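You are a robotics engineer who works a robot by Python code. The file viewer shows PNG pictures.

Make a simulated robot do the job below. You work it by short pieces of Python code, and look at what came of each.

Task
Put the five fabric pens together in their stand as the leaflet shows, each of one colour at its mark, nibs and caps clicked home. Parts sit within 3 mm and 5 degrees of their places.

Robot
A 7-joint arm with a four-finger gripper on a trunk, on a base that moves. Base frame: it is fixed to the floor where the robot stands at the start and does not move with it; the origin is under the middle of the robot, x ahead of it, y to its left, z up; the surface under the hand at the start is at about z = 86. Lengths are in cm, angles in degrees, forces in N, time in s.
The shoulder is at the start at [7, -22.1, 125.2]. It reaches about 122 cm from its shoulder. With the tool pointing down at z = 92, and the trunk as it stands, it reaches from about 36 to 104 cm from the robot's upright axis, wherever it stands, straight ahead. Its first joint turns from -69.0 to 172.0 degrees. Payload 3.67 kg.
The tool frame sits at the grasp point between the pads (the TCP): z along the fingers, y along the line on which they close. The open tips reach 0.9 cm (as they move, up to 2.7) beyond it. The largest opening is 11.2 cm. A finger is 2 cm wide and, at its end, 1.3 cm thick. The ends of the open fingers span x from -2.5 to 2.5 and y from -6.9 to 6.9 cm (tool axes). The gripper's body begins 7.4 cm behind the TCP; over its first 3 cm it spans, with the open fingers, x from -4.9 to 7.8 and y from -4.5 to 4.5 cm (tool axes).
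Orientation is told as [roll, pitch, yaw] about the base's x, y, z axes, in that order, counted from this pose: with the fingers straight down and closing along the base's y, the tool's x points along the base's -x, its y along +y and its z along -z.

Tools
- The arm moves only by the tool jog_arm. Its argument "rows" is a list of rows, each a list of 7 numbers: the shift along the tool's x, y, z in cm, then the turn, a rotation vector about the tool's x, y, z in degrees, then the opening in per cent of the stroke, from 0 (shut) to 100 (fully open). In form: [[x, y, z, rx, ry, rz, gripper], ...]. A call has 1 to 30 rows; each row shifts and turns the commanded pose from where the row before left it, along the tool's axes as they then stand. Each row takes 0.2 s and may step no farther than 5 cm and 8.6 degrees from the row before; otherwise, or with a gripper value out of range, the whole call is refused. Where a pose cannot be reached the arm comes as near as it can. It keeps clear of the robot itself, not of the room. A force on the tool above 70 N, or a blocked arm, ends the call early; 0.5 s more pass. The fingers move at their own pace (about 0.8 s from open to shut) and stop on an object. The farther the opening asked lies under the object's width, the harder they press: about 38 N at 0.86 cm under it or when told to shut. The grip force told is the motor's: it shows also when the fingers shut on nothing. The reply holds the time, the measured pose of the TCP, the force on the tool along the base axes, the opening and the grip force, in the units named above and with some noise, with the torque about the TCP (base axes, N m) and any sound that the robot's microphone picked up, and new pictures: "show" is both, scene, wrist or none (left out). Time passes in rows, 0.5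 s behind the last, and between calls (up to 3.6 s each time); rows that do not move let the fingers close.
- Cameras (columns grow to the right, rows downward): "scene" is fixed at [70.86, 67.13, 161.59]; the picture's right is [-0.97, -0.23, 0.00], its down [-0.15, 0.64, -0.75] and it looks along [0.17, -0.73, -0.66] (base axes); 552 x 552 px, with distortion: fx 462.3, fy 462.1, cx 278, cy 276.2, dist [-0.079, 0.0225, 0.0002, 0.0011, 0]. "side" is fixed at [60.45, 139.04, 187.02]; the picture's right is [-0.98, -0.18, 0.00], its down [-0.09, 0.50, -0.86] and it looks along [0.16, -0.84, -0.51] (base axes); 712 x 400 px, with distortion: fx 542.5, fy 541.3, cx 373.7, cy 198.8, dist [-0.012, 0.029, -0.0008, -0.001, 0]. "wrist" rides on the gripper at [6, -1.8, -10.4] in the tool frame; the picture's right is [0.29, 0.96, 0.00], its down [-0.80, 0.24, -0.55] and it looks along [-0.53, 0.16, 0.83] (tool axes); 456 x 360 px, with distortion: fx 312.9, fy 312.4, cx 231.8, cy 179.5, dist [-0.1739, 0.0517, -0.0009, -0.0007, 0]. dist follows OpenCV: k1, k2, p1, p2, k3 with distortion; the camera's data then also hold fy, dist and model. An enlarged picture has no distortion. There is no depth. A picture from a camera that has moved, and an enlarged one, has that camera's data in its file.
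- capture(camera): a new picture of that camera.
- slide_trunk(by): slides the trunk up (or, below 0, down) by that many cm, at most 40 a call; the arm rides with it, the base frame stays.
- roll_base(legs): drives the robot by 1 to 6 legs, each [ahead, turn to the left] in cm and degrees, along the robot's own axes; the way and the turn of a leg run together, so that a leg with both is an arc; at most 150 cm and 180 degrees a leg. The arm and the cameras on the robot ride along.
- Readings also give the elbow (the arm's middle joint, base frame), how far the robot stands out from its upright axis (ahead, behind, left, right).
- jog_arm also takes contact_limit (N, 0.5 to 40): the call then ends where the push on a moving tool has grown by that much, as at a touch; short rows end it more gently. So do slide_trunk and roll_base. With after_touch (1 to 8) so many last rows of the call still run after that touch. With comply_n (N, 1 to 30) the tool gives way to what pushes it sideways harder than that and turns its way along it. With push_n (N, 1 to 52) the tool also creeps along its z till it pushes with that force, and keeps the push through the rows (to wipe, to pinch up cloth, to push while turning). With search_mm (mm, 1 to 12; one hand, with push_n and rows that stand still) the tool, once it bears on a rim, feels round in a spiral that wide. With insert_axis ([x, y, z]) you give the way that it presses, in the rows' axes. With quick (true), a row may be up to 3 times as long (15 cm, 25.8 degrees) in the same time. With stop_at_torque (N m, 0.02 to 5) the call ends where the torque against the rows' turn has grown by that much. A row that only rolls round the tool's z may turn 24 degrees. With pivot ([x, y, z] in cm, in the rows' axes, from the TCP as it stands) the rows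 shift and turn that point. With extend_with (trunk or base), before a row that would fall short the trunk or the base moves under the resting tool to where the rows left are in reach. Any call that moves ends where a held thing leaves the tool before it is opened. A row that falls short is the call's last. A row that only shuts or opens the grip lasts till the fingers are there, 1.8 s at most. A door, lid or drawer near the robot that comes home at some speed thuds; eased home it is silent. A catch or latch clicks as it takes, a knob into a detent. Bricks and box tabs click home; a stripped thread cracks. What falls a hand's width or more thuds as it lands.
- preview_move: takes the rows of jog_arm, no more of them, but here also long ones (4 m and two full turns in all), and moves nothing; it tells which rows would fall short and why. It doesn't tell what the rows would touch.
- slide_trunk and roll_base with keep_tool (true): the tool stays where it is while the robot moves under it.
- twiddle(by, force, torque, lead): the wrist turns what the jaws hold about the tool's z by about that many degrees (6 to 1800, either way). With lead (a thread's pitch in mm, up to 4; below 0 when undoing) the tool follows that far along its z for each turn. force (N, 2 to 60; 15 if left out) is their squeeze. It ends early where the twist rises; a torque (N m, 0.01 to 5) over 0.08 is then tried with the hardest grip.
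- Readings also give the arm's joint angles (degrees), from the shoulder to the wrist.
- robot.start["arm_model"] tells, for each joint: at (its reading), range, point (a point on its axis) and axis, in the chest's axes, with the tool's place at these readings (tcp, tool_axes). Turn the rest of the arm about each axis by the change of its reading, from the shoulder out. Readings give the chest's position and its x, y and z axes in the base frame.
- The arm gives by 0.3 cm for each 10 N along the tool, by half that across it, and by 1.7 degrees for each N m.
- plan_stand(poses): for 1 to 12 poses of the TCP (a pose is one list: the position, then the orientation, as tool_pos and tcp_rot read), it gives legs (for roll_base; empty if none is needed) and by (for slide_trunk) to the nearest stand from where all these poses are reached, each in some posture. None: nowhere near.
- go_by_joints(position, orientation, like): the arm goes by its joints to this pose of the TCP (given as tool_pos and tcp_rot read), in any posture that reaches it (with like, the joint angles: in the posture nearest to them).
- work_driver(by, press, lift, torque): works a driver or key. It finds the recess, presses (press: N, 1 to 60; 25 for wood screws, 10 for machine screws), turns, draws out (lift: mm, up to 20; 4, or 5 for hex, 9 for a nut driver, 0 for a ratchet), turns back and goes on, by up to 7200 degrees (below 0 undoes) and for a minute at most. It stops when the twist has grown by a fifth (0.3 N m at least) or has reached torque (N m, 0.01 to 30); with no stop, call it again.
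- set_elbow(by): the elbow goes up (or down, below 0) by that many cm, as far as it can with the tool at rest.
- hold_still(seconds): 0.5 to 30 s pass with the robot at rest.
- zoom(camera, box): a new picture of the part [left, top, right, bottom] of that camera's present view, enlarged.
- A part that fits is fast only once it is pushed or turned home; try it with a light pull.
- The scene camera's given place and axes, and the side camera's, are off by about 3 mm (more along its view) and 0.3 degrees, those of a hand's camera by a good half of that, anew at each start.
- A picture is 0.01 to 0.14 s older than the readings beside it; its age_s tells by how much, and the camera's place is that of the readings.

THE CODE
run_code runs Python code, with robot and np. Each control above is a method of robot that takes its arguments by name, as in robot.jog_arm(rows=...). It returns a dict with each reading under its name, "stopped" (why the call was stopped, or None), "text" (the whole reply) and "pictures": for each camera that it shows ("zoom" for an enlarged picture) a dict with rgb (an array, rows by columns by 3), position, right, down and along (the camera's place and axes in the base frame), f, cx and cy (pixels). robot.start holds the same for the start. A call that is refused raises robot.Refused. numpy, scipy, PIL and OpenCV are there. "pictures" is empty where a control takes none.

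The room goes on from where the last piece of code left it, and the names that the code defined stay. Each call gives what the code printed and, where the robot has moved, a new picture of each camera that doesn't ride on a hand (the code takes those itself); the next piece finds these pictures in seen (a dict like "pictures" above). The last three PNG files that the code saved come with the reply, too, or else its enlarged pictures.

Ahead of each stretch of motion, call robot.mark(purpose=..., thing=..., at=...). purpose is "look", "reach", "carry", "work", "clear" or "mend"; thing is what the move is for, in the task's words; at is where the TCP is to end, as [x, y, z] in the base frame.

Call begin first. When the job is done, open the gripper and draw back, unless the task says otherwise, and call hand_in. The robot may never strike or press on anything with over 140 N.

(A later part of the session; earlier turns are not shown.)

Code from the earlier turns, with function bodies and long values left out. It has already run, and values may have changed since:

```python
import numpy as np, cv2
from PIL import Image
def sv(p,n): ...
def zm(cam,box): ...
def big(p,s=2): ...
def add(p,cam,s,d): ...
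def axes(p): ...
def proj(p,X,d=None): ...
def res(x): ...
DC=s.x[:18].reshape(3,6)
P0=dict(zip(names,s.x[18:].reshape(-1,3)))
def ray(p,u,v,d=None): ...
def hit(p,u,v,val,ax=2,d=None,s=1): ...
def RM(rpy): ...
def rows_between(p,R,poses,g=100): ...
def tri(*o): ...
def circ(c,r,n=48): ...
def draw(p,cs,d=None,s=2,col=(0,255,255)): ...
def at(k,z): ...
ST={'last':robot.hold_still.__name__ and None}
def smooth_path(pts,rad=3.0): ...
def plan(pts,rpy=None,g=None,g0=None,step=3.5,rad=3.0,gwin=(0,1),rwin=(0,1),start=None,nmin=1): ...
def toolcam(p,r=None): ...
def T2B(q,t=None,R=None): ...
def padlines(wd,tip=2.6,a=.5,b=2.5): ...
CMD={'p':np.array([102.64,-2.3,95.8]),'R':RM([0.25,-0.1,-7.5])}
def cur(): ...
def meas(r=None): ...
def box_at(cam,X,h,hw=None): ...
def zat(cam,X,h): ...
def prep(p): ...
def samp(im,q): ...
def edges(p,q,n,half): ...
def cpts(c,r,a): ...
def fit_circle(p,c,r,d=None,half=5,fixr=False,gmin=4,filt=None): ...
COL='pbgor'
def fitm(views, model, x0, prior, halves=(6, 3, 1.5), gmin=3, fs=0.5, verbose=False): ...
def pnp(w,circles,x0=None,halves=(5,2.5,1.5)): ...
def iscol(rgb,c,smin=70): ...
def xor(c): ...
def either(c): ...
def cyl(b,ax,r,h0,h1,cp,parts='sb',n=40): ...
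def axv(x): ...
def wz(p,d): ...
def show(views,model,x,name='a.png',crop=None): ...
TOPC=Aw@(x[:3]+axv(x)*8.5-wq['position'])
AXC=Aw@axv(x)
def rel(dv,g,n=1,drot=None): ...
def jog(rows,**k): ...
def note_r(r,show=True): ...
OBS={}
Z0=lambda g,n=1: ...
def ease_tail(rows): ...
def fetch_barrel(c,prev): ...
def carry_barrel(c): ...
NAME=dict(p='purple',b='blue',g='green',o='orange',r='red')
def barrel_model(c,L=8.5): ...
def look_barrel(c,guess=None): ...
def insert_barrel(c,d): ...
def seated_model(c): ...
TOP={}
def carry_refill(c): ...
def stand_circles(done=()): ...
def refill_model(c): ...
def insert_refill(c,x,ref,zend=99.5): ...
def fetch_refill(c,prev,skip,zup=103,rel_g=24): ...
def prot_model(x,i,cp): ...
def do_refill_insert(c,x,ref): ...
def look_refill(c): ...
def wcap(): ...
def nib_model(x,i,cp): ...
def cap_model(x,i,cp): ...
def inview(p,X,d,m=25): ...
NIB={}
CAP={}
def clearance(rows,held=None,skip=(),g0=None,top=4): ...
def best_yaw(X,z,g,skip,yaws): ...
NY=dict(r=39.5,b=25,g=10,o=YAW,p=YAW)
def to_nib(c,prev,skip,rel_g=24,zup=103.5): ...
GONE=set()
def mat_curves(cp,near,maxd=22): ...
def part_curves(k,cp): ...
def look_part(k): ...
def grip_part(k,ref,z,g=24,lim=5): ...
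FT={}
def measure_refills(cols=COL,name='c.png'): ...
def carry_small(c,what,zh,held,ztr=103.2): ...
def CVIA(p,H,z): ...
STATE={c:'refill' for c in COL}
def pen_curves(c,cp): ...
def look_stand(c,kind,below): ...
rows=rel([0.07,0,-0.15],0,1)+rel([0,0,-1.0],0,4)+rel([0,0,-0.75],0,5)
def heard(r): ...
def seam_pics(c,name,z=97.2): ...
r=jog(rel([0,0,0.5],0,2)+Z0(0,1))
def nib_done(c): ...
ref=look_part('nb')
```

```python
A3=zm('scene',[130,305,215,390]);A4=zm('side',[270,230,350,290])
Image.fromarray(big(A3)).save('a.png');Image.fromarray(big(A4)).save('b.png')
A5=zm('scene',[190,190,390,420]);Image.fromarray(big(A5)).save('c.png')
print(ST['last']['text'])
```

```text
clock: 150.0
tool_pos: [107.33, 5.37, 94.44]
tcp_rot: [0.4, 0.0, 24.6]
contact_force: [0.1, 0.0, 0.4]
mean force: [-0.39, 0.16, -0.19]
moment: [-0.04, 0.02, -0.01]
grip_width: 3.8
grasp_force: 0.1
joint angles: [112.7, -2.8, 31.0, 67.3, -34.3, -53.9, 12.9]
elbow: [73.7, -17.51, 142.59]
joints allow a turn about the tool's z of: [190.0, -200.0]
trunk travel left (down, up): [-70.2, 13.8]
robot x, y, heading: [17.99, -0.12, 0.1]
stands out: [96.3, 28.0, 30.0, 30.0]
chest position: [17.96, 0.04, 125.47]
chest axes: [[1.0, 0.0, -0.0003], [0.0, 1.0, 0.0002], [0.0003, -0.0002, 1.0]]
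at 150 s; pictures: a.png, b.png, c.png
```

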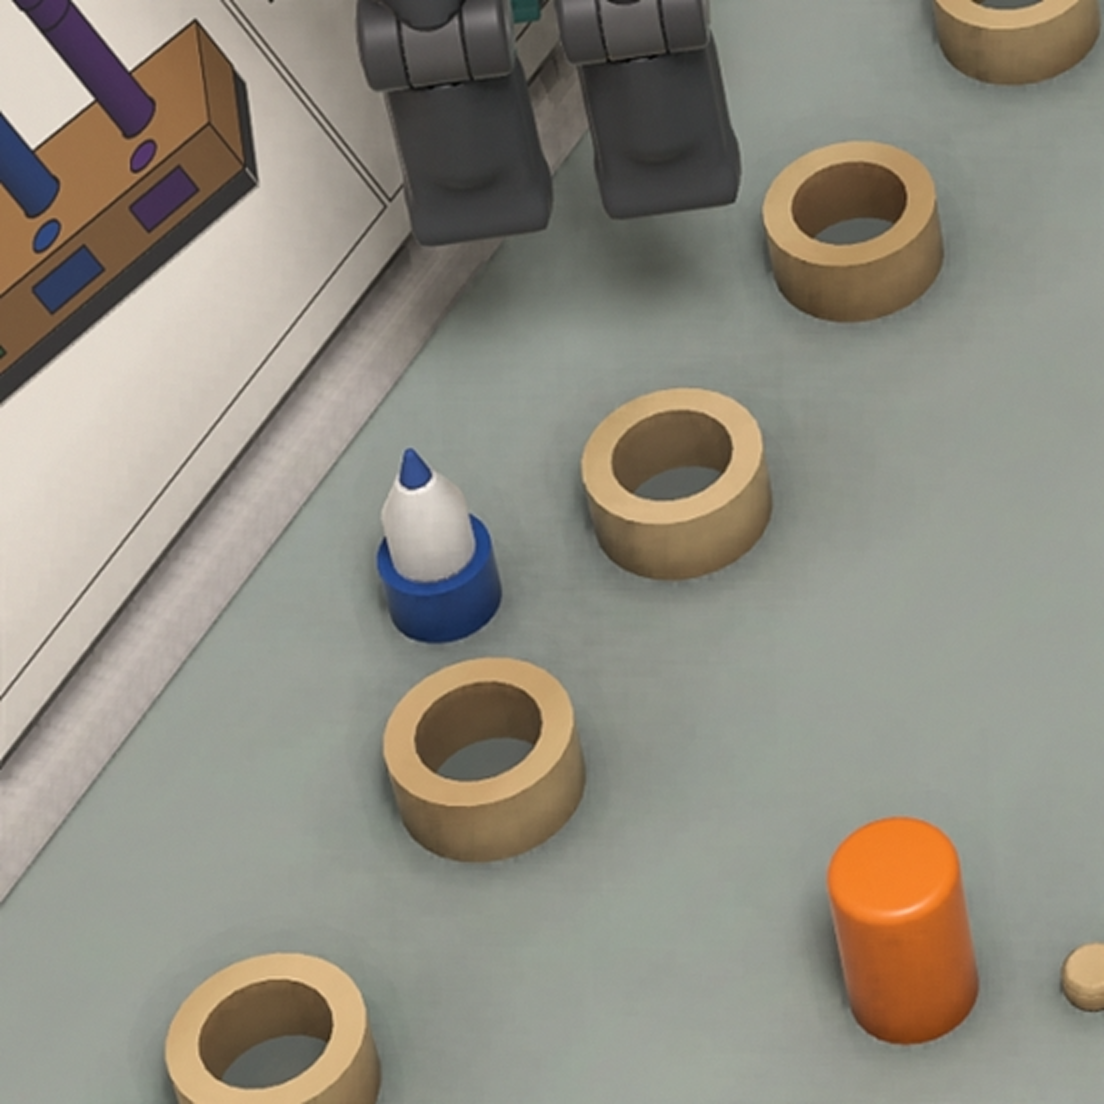

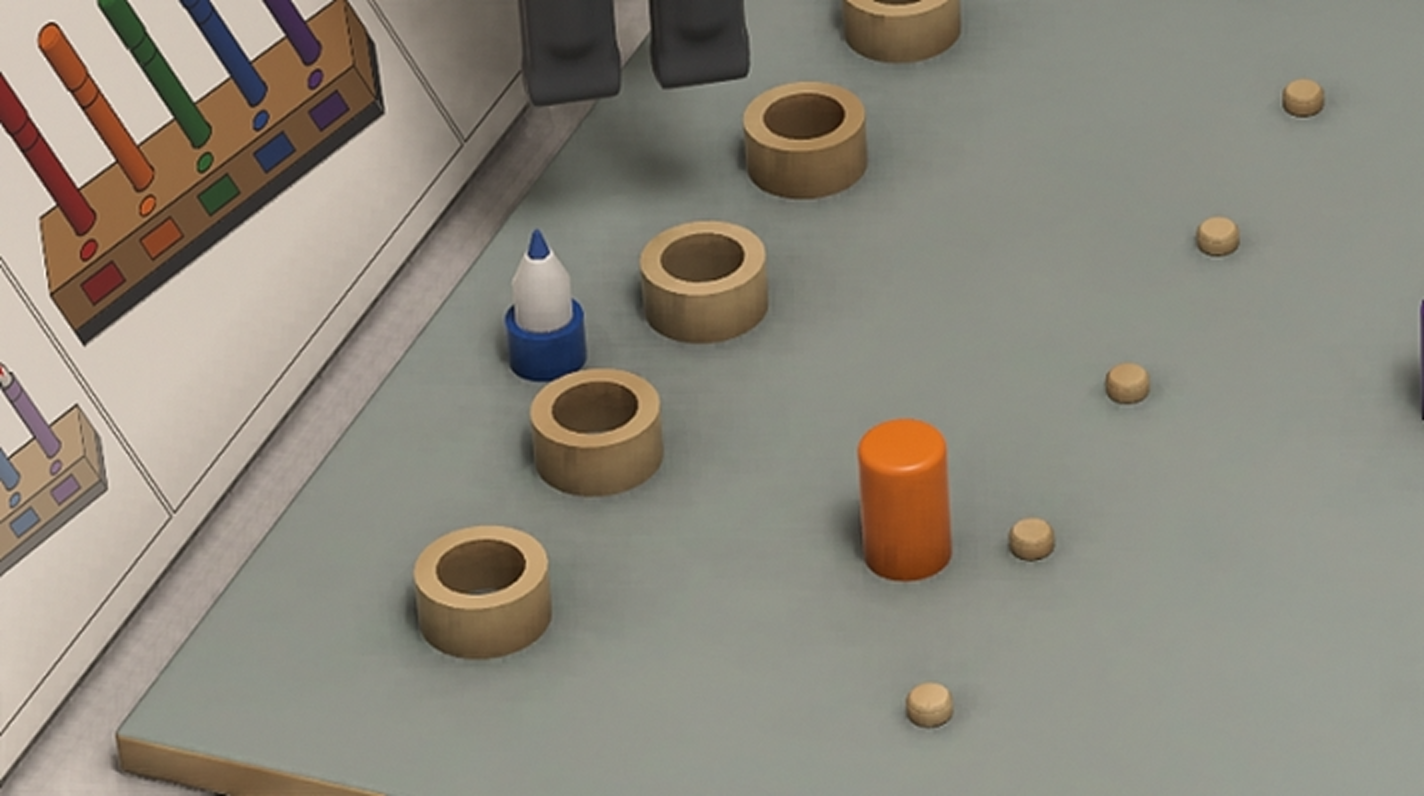

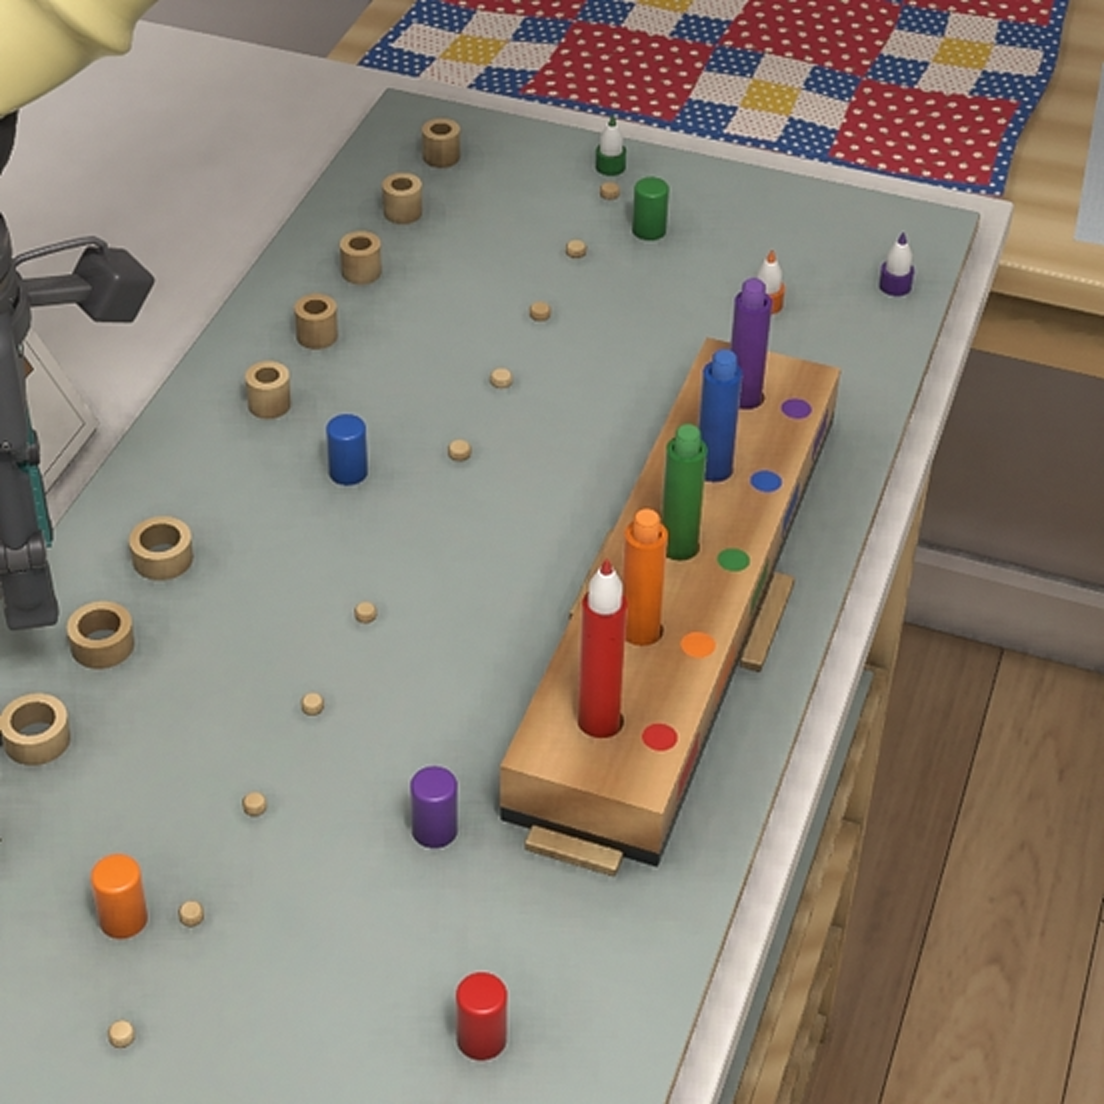

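```python
tip=tri(ray(A3,(409+.5)/2-.5,(449+.5)/2-.5,DC[0]),ray(A4,(537+.5)/2-.5,(230+.5)/2-.5,DC[1]));print(tip,hit(A3,409,449,91.0,d=DC[0],s=2))
X=hit(A3,409,449,91.0,d=DC[0],s=2)
v=[(A3,DC[0]),(A4,DC[1])]
x,cnt,sd=fitm(v,nib_model,[*X[:2],.89,1.25,.65],[.3,.3,.005,.01,.005],halves=(7,4,2,1.5));print(x.round(2),cnt);show(v,nib_model,x,'a.png')
NIB['b']=x[:2];OBS['nb']=(NIB['b'],.9,91.05)
# holder centres
for c in COL:
    f=fit_circle(A3,[*P0['b'+c][:2],88.85],1.45,DC[0],half=6)
    if f: print(c,f[0].round(2),round(f[1],2),f[2],P0['b'+c].round(2))
for g in (19,22,25): print(g,best_yaw(NIB['b'],90.2,g,('nb',),list(range(-70,60,5))))
```

```text
[107.36414964  12.35165692  90.99235283] [107.3675681   12.35468345  91.        ]
[107.37  12.38   0.89   1.23   0.65] [(110, 113), (119, 124)]
p [104.3    9.82  88.85] 1.45 63 [104.31   9.77  95.89]
b [105.07  15.78  88.85] 1.45 70 [105.08  15.76  95.93]
g [102.77  -2.11  88.85] 1.45 19 [102.79  -2.19  95.89]
o [105.83  21.74  88.85] 1.45 49 [105.86  21.64  95.85]
r [103.54   3.86  88.85] 1.45 65 [103.49   3.78  95.87]
19 [(-70, -0.05), (-65, 0.06), (-60, 0.14), (-55, 0.19), (-50, 0.13), (-45, 0.06), (-40, -0.02), (-35, -0.14), (-30, -0.28), (-25, -0.45), (-20, -0.64), (-15, -0.79), (-10, -0.79), (-5, -0.86), (0, -0.85), (5, -0.68), (10, -0.49), (15, -0.33), (20, -0.19), (25, -0.08), (30, -0.0), (35, 0.08), (40, 0.2), (45, 0.1), (50, 0.01), (55, -0.06)]
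22 [(-70, -0.22), (-65, -0.11), (-60, -0.03), (-55, 0.02), (-50, 0.1), (-45, 0.04), (-40, -0.02), (-35, -0.14), (-30, -0.28), (-25, -0.45), (-20, -0.64), (-15, -0.85), (-10, -0.92), (-5, -0.99), (0, -0.89), (5, -0.68), (10, -0.49), (15, -0.33), (20, -0.19), (25, -0.08), (30, -0.0), (35, 0.08), (40, 0.08), (45, 0.03), (50, -0.06), (55, -0.17)]
25 [(-70, -0.39), (-65, -0.28), (-60, -0.2), (-55, -0.15), (-50, -0.06), (-45, -0.13), (-40, -0.19), (-35, -0.26), (-30, -0.36), (-25, -0.49), (-20, -0.65), (-15, -0.87), (-10, -1.04), (-5, -1.1), (0, -0.9), (5, -0.68), (10, -0.49), (15, -0.33), (20, -0.19), (25, -0.12), (30, -0.06), (35, -0.0), (40, -0.09), (45, -0.14), (50, -0.22), (55, -0.34)]
at 150 s; pictures: a.png
```

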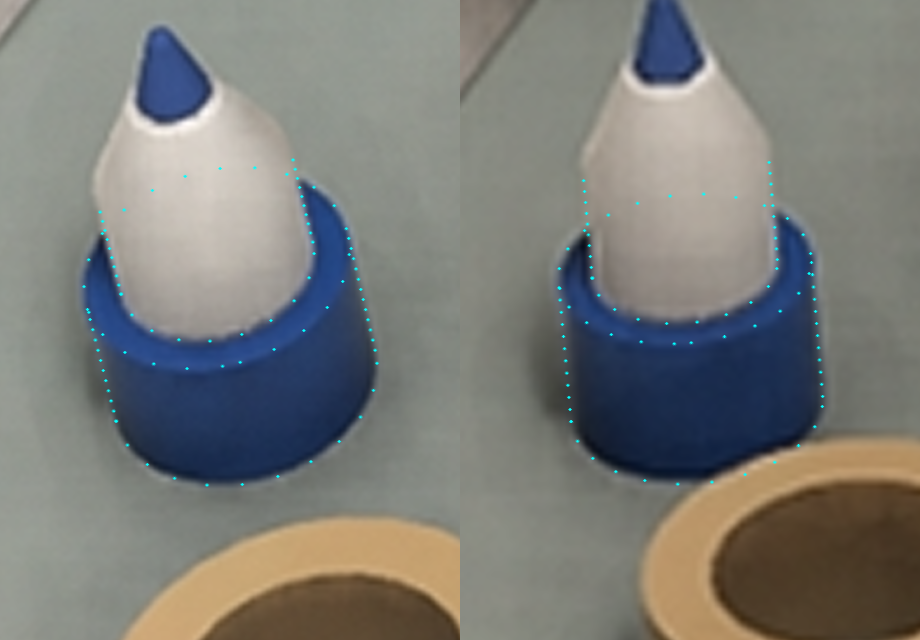

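```python
for c,xy in dict(p=(104.30,9.81),b=(105.07,15.77),g=(102.77,-2.12),o=(105.84,21.72),r=(103.54,3.85)).items():
    P0['b'+c]=np.array([*xy,95.88]);OBS['Hb'+c]=(np.array(xy),1.45,88.85)
P0['br']=P0['br']-[.08,0,0]
NIB['b']=np.array([107.37,12.37]);NY['b']=40
CMD['p']=np.array([107.40,5.36,94.48]);CMD['R']=RM([0.3,0,24.7])
robot.mark(purpose='reach',thing='blue nib',at=[107.37,12.37,90.2])
rows=ease_tail(plan([[107.37,9,96],[107.37,12.37,94.6]],rpy=[0,0,40],g=32,g0=34,rad=3,step=2.5))+Z0(32,2)
assert clearance(rows)>0.4
r=jog(rows)
ref=look_part('nb')
Image.fromarray(big(wcap(),2)).save('a.png')
```

```text
clear [('nb', 0.89), ('leaflet', 2.05), ('Hbp', 3.05), ('Hbb', 3.05)]
t 151.7 pos [107.1, 12.63, 94.6] rot [-0.1, 0.2, 39.7] F [-0.1, 0.5, -0.7] M [0.02, 0.04, 0.05] w 3.59 gf 0.2 stop  [('mean force', [0.59, -0.26, -0.11])]
   cmd [107.36  12.37  94.6 ] meas-cmd [-0.19  0.22  0.08]
dw [ 0.12  0.04  0.07  0.24 -0.02 -0.19] [(57, 64), (103, 111)] [0.02 0.02 0.02 0.07 0.06 0.04] ref [107.25  12.53  94.65] tilt [-0.13  0.13] off [ 0.12 -0.16]
at 152 s; pictures: scene, side, b.png, a.png
```

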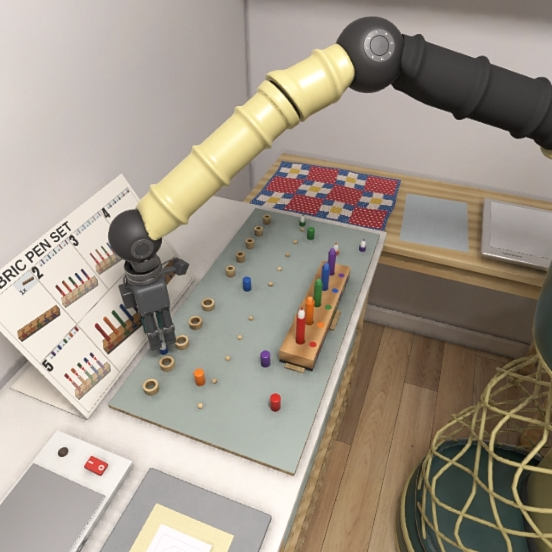

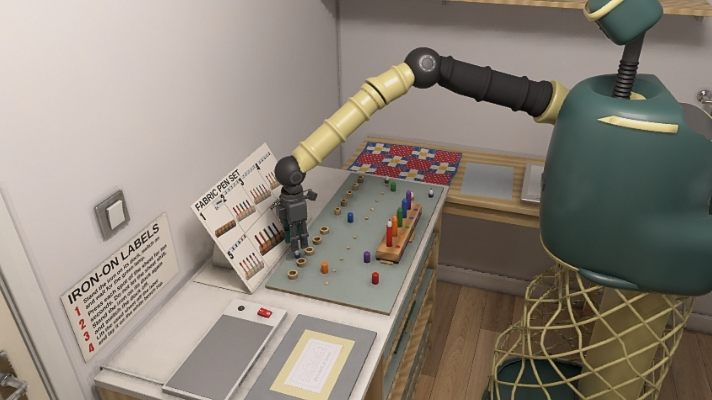

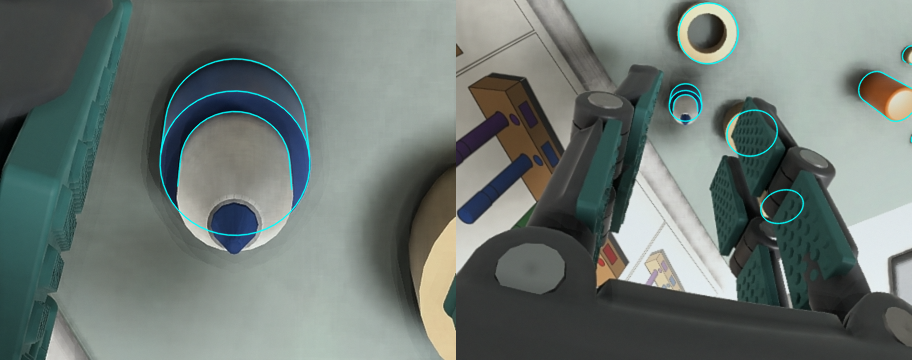

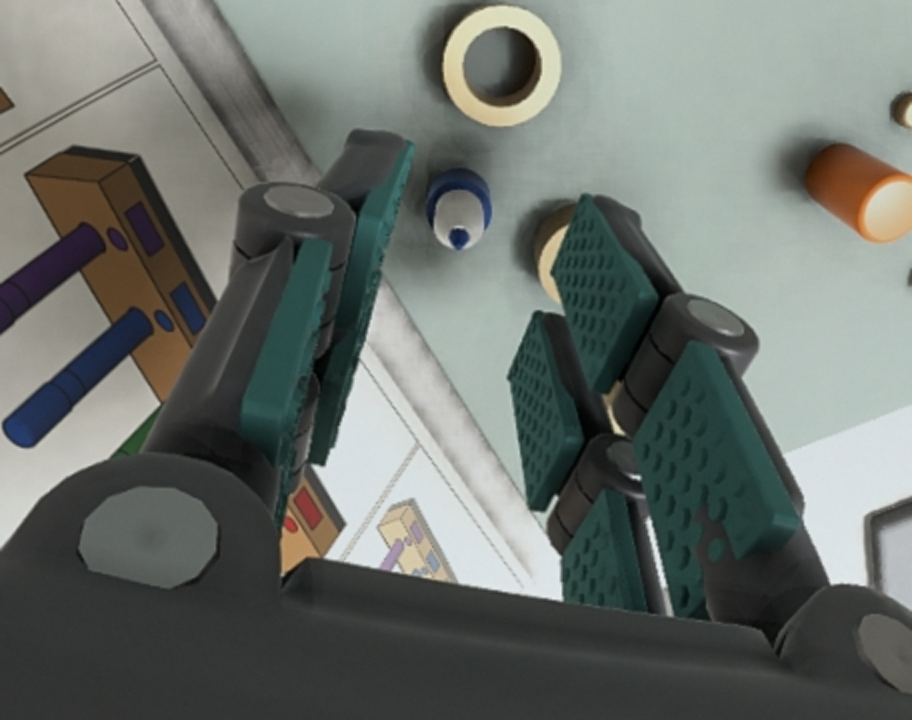

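```python
def grip_part(k,ref,z,g=24,lim=5,bias=(0,0)):
    X=np.array([*((NIB if k[0]=='n' else CAP)[k[1]]+np.array(bias)),z]);CMD['p']=ref.copy();d=X-ref
    rows=rel([d[0],d[1],-0.8],(ST['g']+g)/2,1)+rel([0,0,d[2]+.8+.5],g,3)+rel([0,0,-.5],g,2)
    clearance(rows+Z0(0),skip=(k,))
    r=jog(rows,contact_limit=lim) if lim else jog(rows)
    assert not r['stopped']
    r=jog(Z0(0));assert not r['stopped'];GONE.add(k);return r
r=grip_part('nb',ref,90.22,g=18.5,lim=4,bias=(0.05,0.0))
WZ=zm('wrist',[190,70,310,190]);Image.fromarray(big(WZ,2)).save('a.png')
Image.fromarray(big(zat('scene',[107.37,12.37,89.5],26))).save('b.png')
```

```text
clear [('Hbp', 0.22), ('Hbb', 0.33), ('leaflet', 1.51), ('Hbo', 3.99)]
t 154.0 pos [107.45, 12.41, 90.26] rot [0.0, 0.0, 40.3] F [0.6, -0.5, -0.2] M [0.03, 0.02, 0.0] w 2.07 gf 0.1 stop  []
   cmd [107.42  12.37  90.22] meas-cmd [0.1  0.   0.12]
t 155.2 pos [107.43, 12.34, 90.34] rot [-0.1, -0.1, 40.3] F [0.4, 0.0, 0.5] M [-0.01, -0.03, 0.01] w 1.28 gf 37.5 stop  [('mean force', [-0.03, -0.2, 0.82])]
   cmd [107.42  12.37  90.22] meas-cmd [ 0.08 -0.07  0.2 ]
at 155 s; pictures: scene, side, a.png, b.png
```

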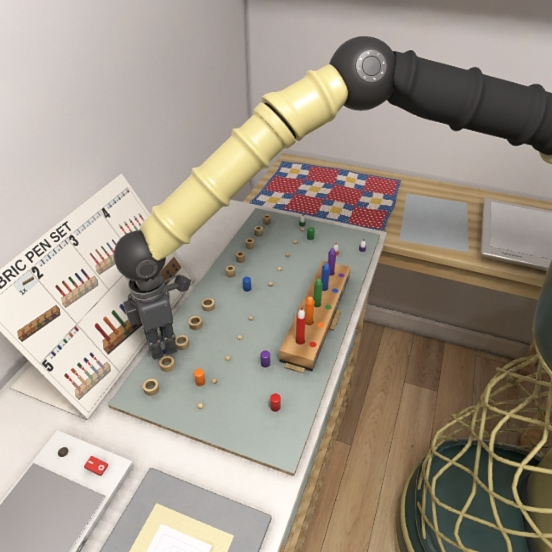

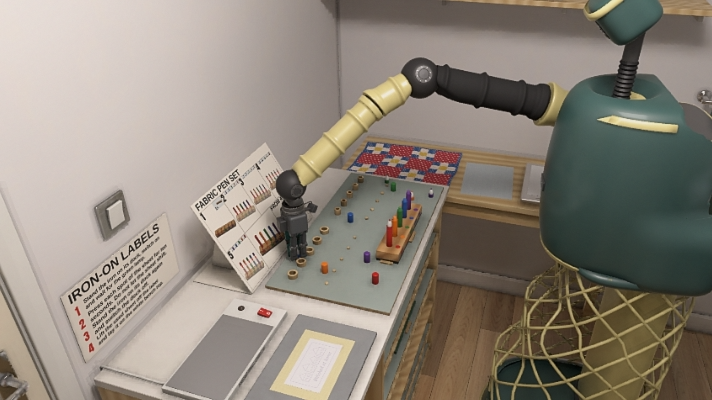

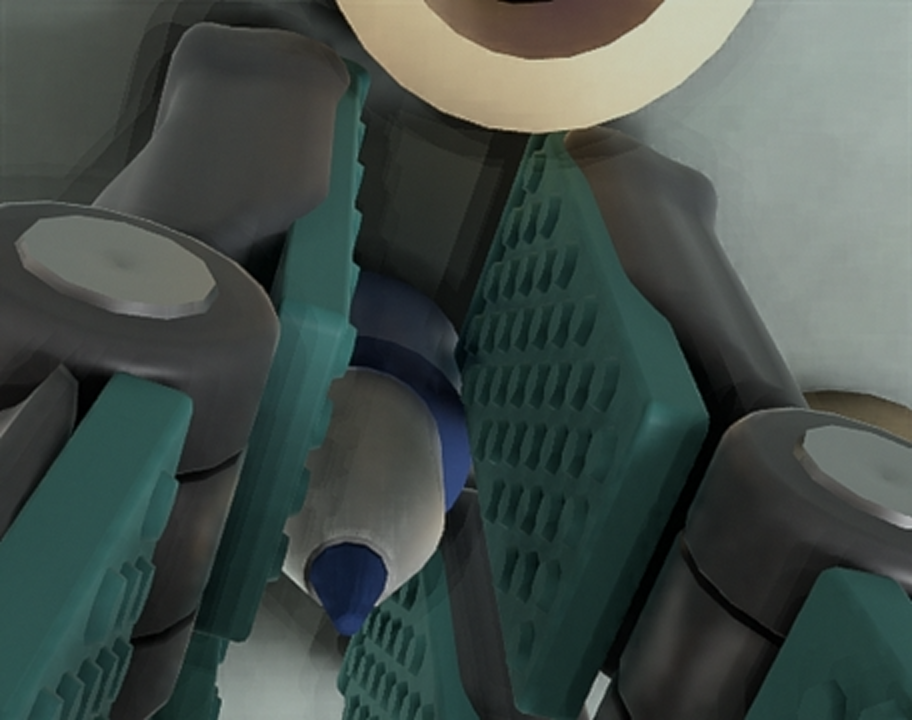

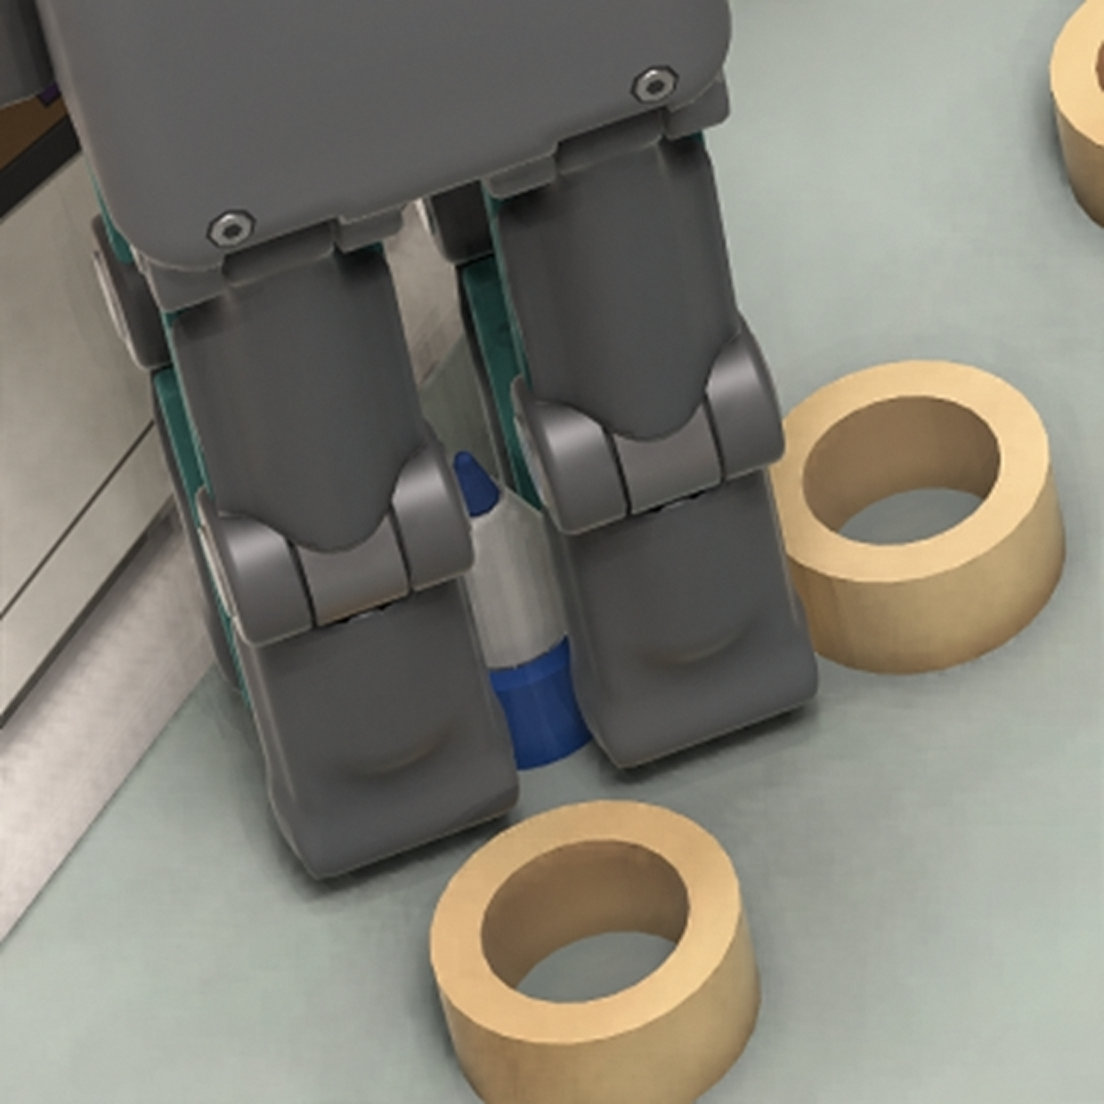

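```python
measure_refills('pbgo')
carry_small('b','nib',101.4,(0,.9,2.9))
x,ref,b=look_stand('b','nib',2.9)
```

```text
p [ 77.24 -16.26  96.88  77.28 -16.25  97.9 ] [0.05 0.01] [(113, 116), (120, 121)]
b [ 77.85 -10.68  96.89  77.82 -10.64  97.89] [-0.03  0.04] [(125, 125), (116, 118)]
g [78.59 -5.14 96.88 78.6  -5.1  97.91] [0.01 0.05] [(121, 121), (113, 116)]
o [79.38  0.58 96.88 79.39  0.59 97.85] [0.   0.01] [(94, 100), (100, 102)]
   clear [('Hbp', 0.22), ('Hbb', 0.68), ('leaflet', 1.78), ('fg', 2.43)]
t 159.7 pos [77.67, -10.68, 101.31] rot [0.1, -0.2, -7.1] F [-0.4, 0.6, -0.3] M [0.01, 0.02, -0.01] w 1.28 gf 37.6 stop  [('mean force', [-0.17, 0.09, -0.33])]
   cmd [ 77.82 -10.64 101.4 ] meas-cmd [-0.08 -0.08 -0.01]
dw [-0.    0.03  0.19 -0.05 -0.19 -0.12] [(492, 514)] [0.01 0.01 0.01 0.03 0.04 0.01] ref [ 77.73 -10.77 101.36] tilt [-0.29  0.24] axis at part foot [ 77.75 -10.78  98.46]
held [ 77.76 -10.77  98.41  -0.59  -0.41] [(65, 67), (28, 28), (29, 32)] [0.   0.   0.   0.11 0.09] to target [ 0.06   0.13  -0.521] axis only [ 0.076  0.142 -0.571]
at 160 s; pictures: scene, side, c.png, a.png
```

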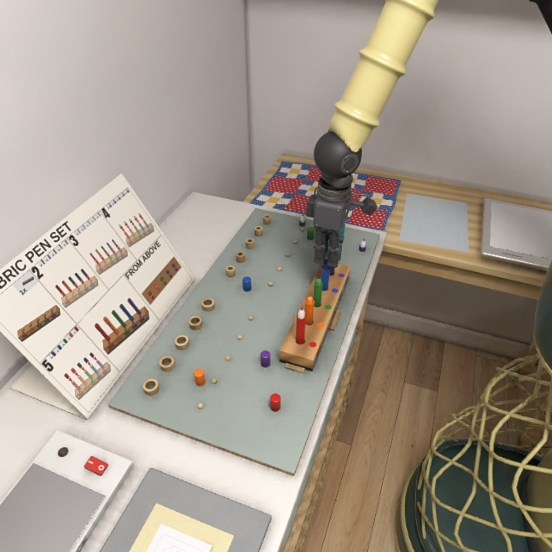

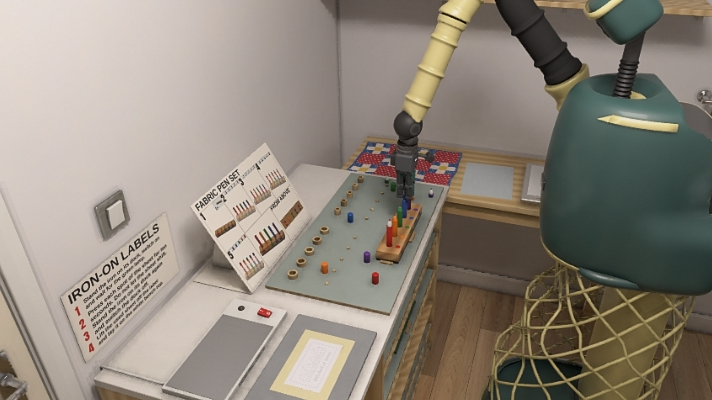

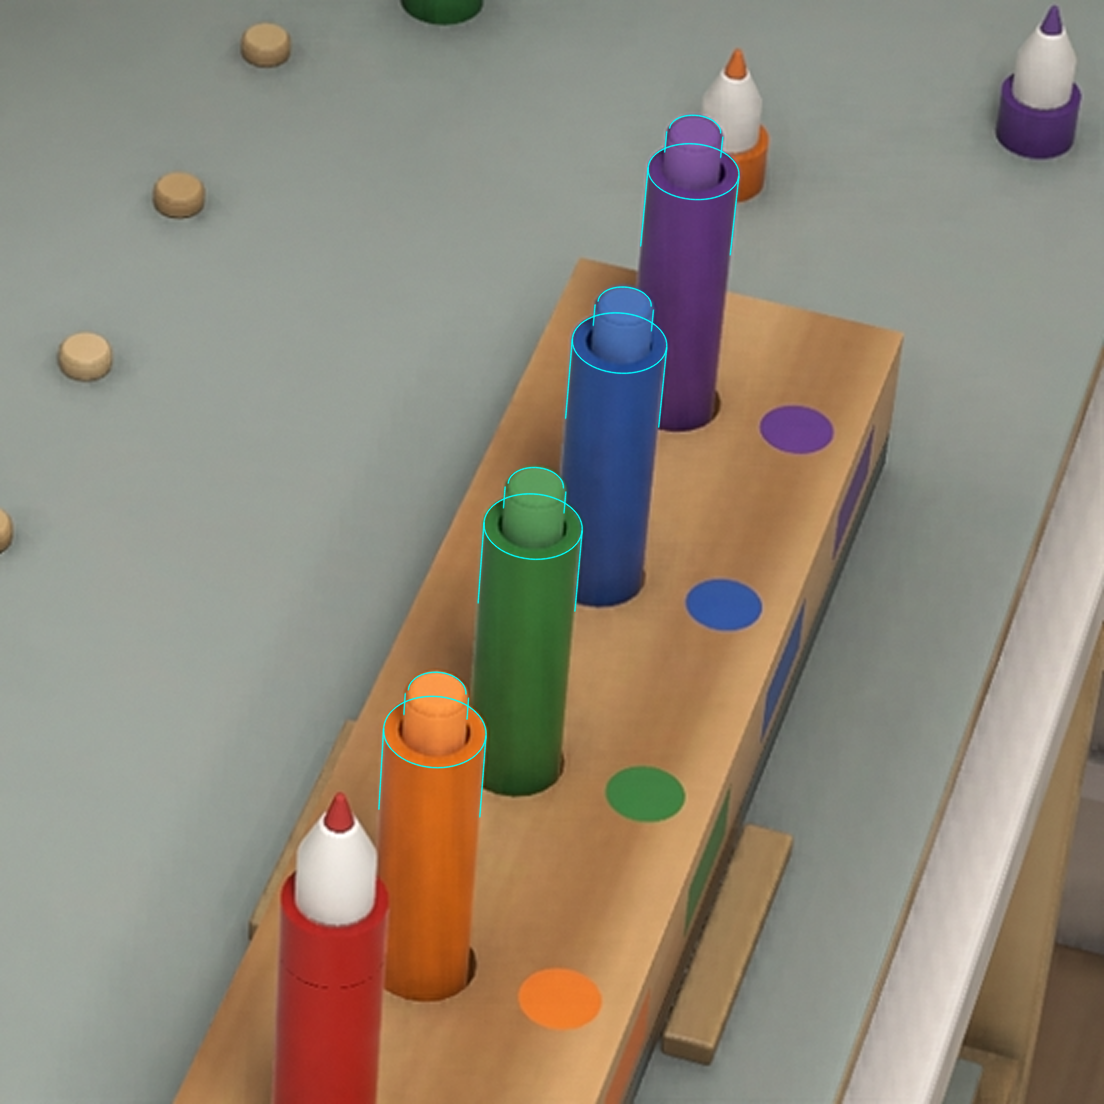

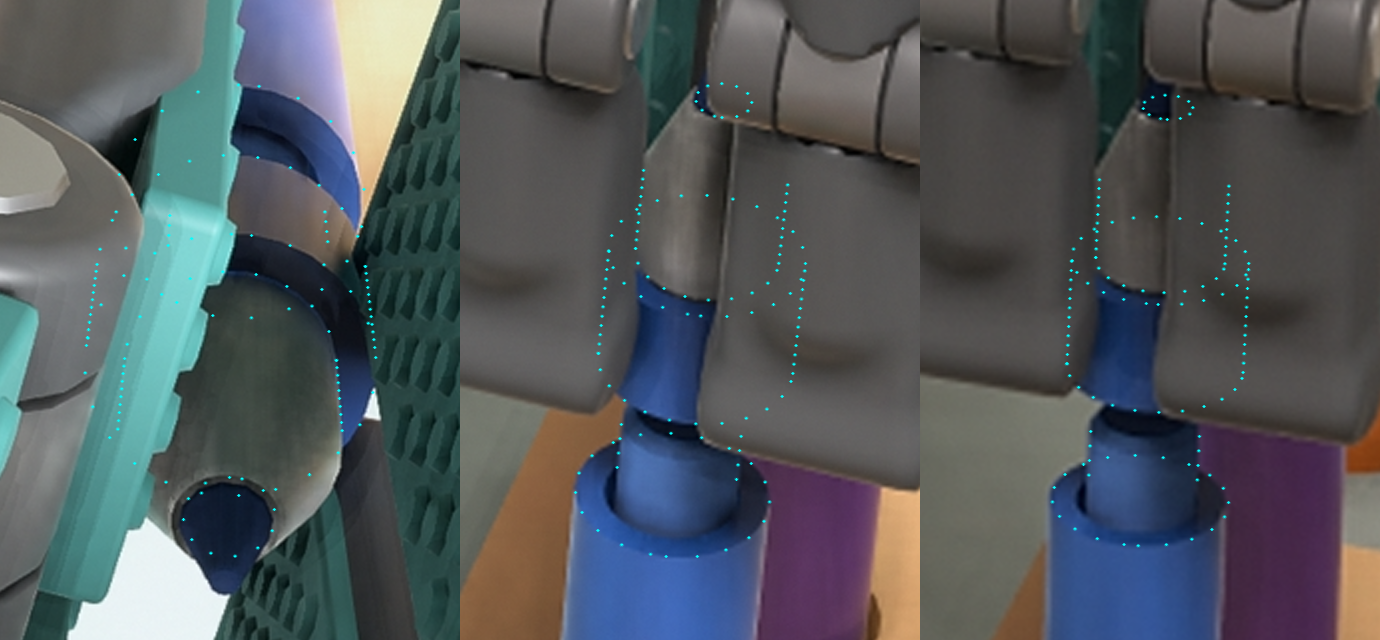

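```python
def press(c,kind,x,ref,target,zseat,lim=8,over=.35):
    CMD['p']=ref.copy();d=np.array(target[:2])-x[:2];h=x[2]-zseat
    robot.mark(purpose='work',thing=NAME[c]+' '+kind,at=[float(target[0]),float(target[1]),float(ref[2]-h)])
    n=int(np.ceil((h-.5)/.28))
    rows=rel([d[0],d[1],-0.1],0,1)+rel([0,0,-(h-.5)],0,n)+rel([0,0,-.4-over],0,5)
    r=jog(rows,contact_limit=lim)
    return r
r=press('b','nib',x,ref,(FT['b']*2+TOP['b'])/3,96.885)
x,ref,b=look_stand('b','nib',2.92)
```

```text
t 162.6 pos [77.81, -10.53, 99.71] rot [0.1, -0.2, -7.1] F [-0.4, 0.0, 0.7] M [-0.05, -0.02, -0.02] w 1.28 gf 38.2 stop stopped in row 10: the force on the tool changed by as much  [('heard', 'snap')]
   cmd [ 77.8  -10.65  99.79] meas-cmd [0.08 0.08 0.  ]
dw [ 0.14  0.01  0.1  -0.12 -0.15 -0.06] [(490, 509)] [0.01 0.01 0.01 0.03 0.03 0.01] ref [ 77.9  -10.63  99.84] tilt [-0.17  0.38] axis at part foot [ 77.91 -10.65  96.92]
held [ 77.9  -10.64  96.91   0.32  -0.24] [(65, 70), (17, 19), (36, 39)] [0.   0.   0.   0.08 0.09] to target [-0.081  0.003  0.978] axis only [-0.09   0.013  0.965]
at 163 s; pictures: scene, side, a.png
```

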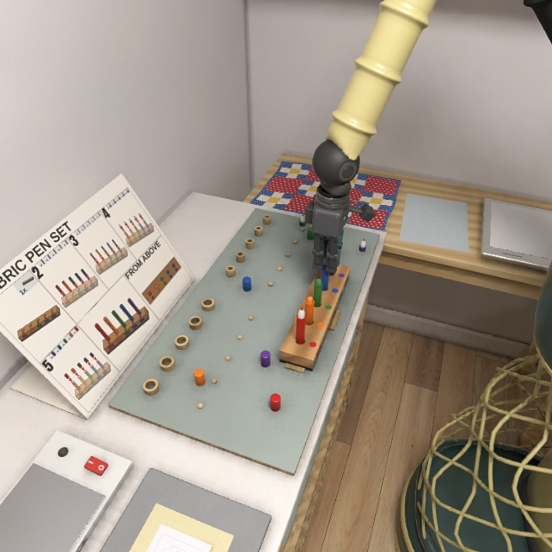

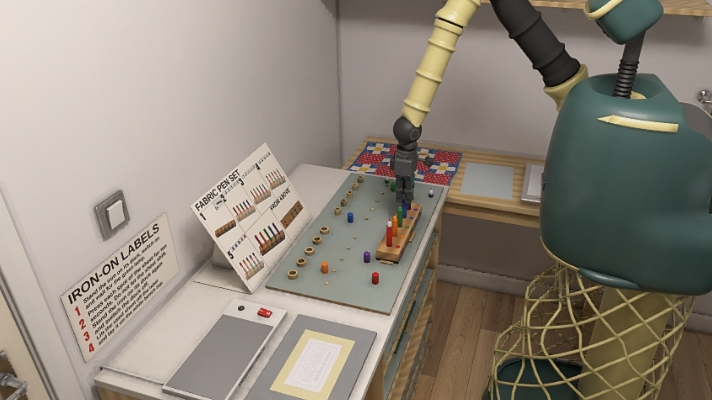

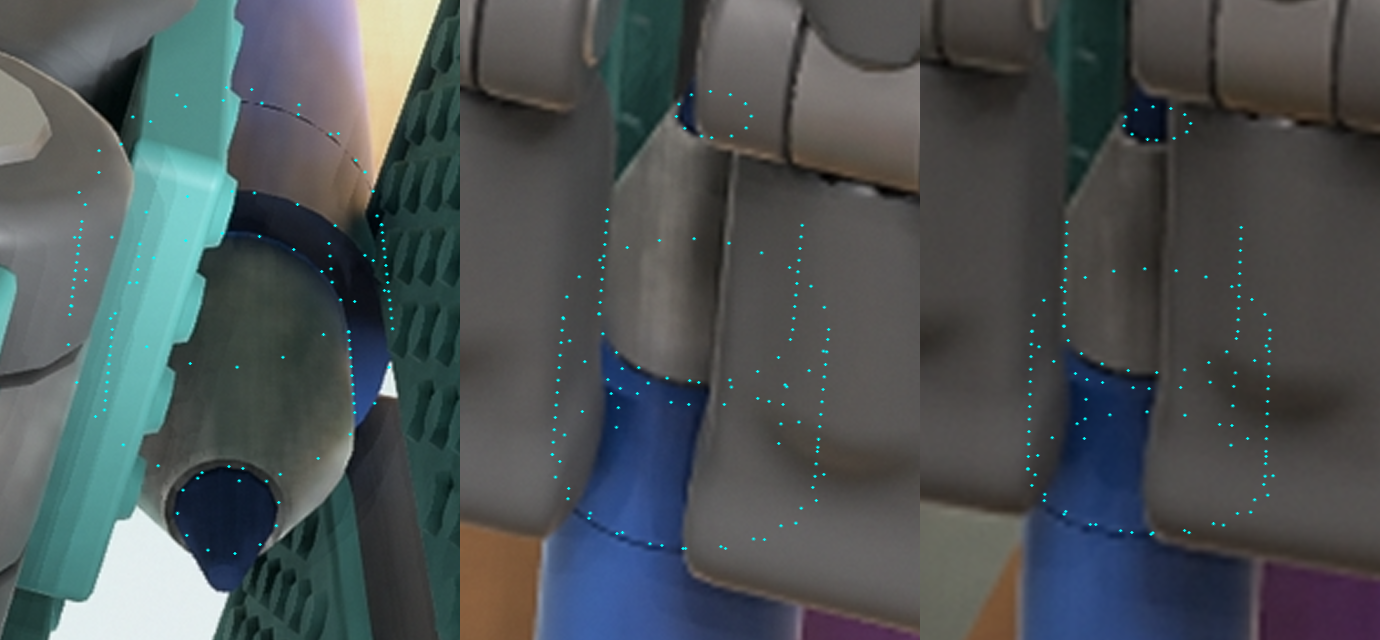

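```python
def after_press(c,x,ref):
    TOP[c]=np.array([x[0],x[1],96.885]);CMD['p']=np.array([(CMD['p'][0]+ref[0])/2,(CMD['p'][1]+ref[1])/2,ref[2]])
after_press('b',x,ref);nib_done('b');CMD['R']=RM([-0.05,-0.15,-7.1])
to_nib('g','blue nib',('fb','bb','nb'),rel_g=26,zup=105)
ref=look_part('ng')
```

```text
t 163.2 pos [77.89, -10.46, 99.66] rot [0.1, -0.2, -7.1] F [0.6, -0.1, 0.6] M [0.03, 0.04, -0.02] w 2.9 gf 0.0 stop  [('mean force', [-0.11, 0.07, 0.27])]
   cmd [ 77.85 -10.64  99.84] meas-cmd [ 0.11  0.14 -0.1 ]
   clear [('ng', 1.07), ('bg', 1.97), ('cg', 2.02), ('bp', 2.02)]
t 167.4 pos [88.23, -39.28, 94.31] rot [0.3, -0.2, 9.9] F [0.2, 0.9, -0.3] M [-0.04, 0.02, 0.03] w 3.76 gf 0.1 stop  [('mean force', [0.15, 0.2, -0.03])]
   cmd [ 88.27 -39.36  94.6 ] meas-cmd [ 0.03  0.04 -0.21]
dw [ 0.05 -0.04  0.11  0.2  -0.08 -0.15] [(31, 33), (55, 61)] [0.03 0.02 0.02 0.05 0.08 0.05] ref [ 88.11 -39.36  94.58] tilt [-0.01 -0.17] off [0.17 0.  ]
at 167 s; pictures: scene, side, b.png
```

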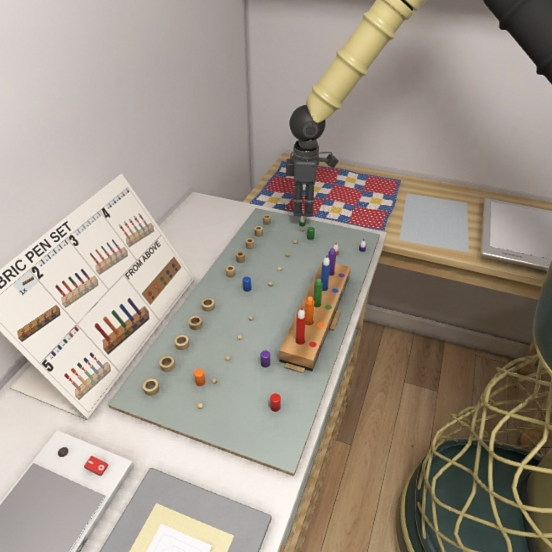

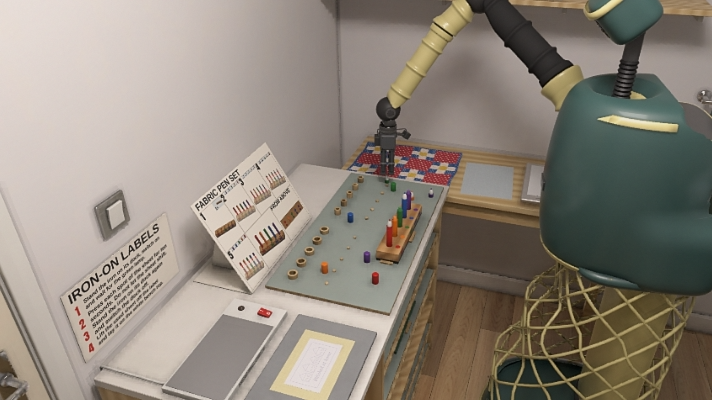

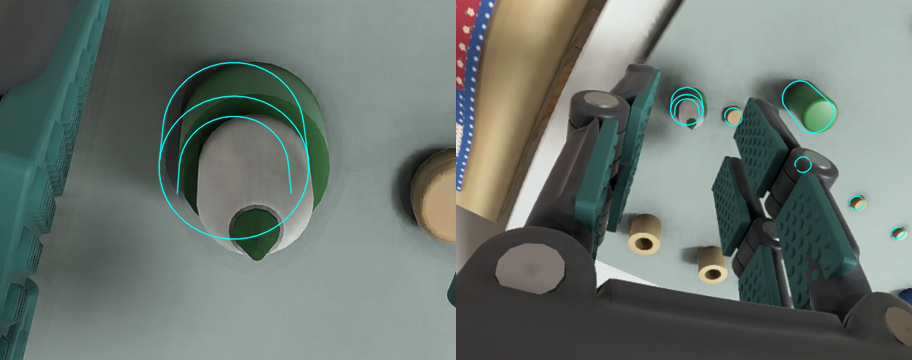

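```python
Sg=zat('scene',[93,-30,88],46)
HF={}
for c in COL:
    f=fit_circle(Sg,[*P0['f'+c][:2],89.35],1.1,DC[0],half=6);print(c,f and (f[0].round(2),round(f[1],2),f[2]))
def look_part(k):
    D=(NIB if k[0]=='n' else CAP);X=np.array([*D[k[1]],88.8]);GONE.add(k)
    w=wcap();WZ=zat('wrist',X,42)
    cp=np.array(w['position']);base=[(q,None) for q in mat_curves(cp,X)+[circ([*HF[c],89.35],RHF,40) for c in HF] if (((q-cp)@w['along'])>3).all() and np.abs(((q-cp)@w['right'])/((q-cp)@w['along'])).max()<1.1];GONE.discard(k)
    best=None
    for dy in (-.15,0,.15):
        x,cnt,sd=fitm([(w,lambda x:x)],lambda x,i,cp:base,np.array([.06,dy,.1,.1,-.17,-.12]),[.12]*3+[.12]*3,halves=(4,2,1.5))
        if best is None or cnt[0][0]>best[1][0][0]: best=(x,cnt,sd)
    dw,cnt,sd=best;pc0=part_curves(k,cp);best=None
    for dx,dy in ((0,0),(.15,0),(-.15,0),(0,.2),(0,-.2)):
        x,c2,_=fitm([(WZ,dw)],lambda x,i,cp:[(q+[x[0],x[1],0],None) for q in pc0],[dx,dy],[.3,.3],halves=(8,4,1.5))
        if best is None or c2[0][0]>best[1][0][0]: best=(x,c2)
    x,c2=best;D[k[1]]=D[k[1]]+x;pc=part_curves(k,cp);OBS[k]=(D[k[1]],)+OBS[k][1:]
    wq=wz(w,dw);ref=wq['position']+axes(wq).T@TOPC;ax=axes(wq).T@AXC
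    print('dw',dw.round(2),cnt,sd.round(2),'part shift',x.round(2),c2,'ref',ref.round(2),'tilt',np.degrees(ax[:2]).round(2),'off',(D[k[1]]-ref[:2]).round(2))
    im=draw(WZ,pc+[q for q,_ in base],dw,s=1);im2=draw(w,[q for q,_ in base]+pc,dw,s=1)
    Image.fromarray(cv2.resize(np.hstack([im,im2]),None,fx=1.5,fy=1.5)).save('b.png');assert c2[0][0]>45;return ref
HF={c:np.array([101.25,-14.08])+i*np.array([-0.77,-5.957]) for i,c in enumerate('brgpo')};RHF=1.1
ref=look_part('ng')
```

```text
p (array([ 98.99, -32.06,  89.35]), np.float64(1.11), 67)
b None
g (array([ 99.76, -26.08,  89.35]), np.float64(1.11), 67)
o (array([ 98.22, -38.04,  89.35]), np.float64(1.11), 69)
r (array([100.52, -20.1 ,  89.35]), np.float64(1.11), 68)
dw [ 0.18 -0.18 -0.11  0.38 -0.21 -0.04] [(159, 170)] [0.02 0.02 0.02 0.05 0.07 0.04] part shift [-0.03  0.1 ] [(114, 121)] ref [ 88.25 -39.45  94.39] tilt [-0.15 -0.36] off [-0.    0.19]
at 167 s; pictures: b.png
```

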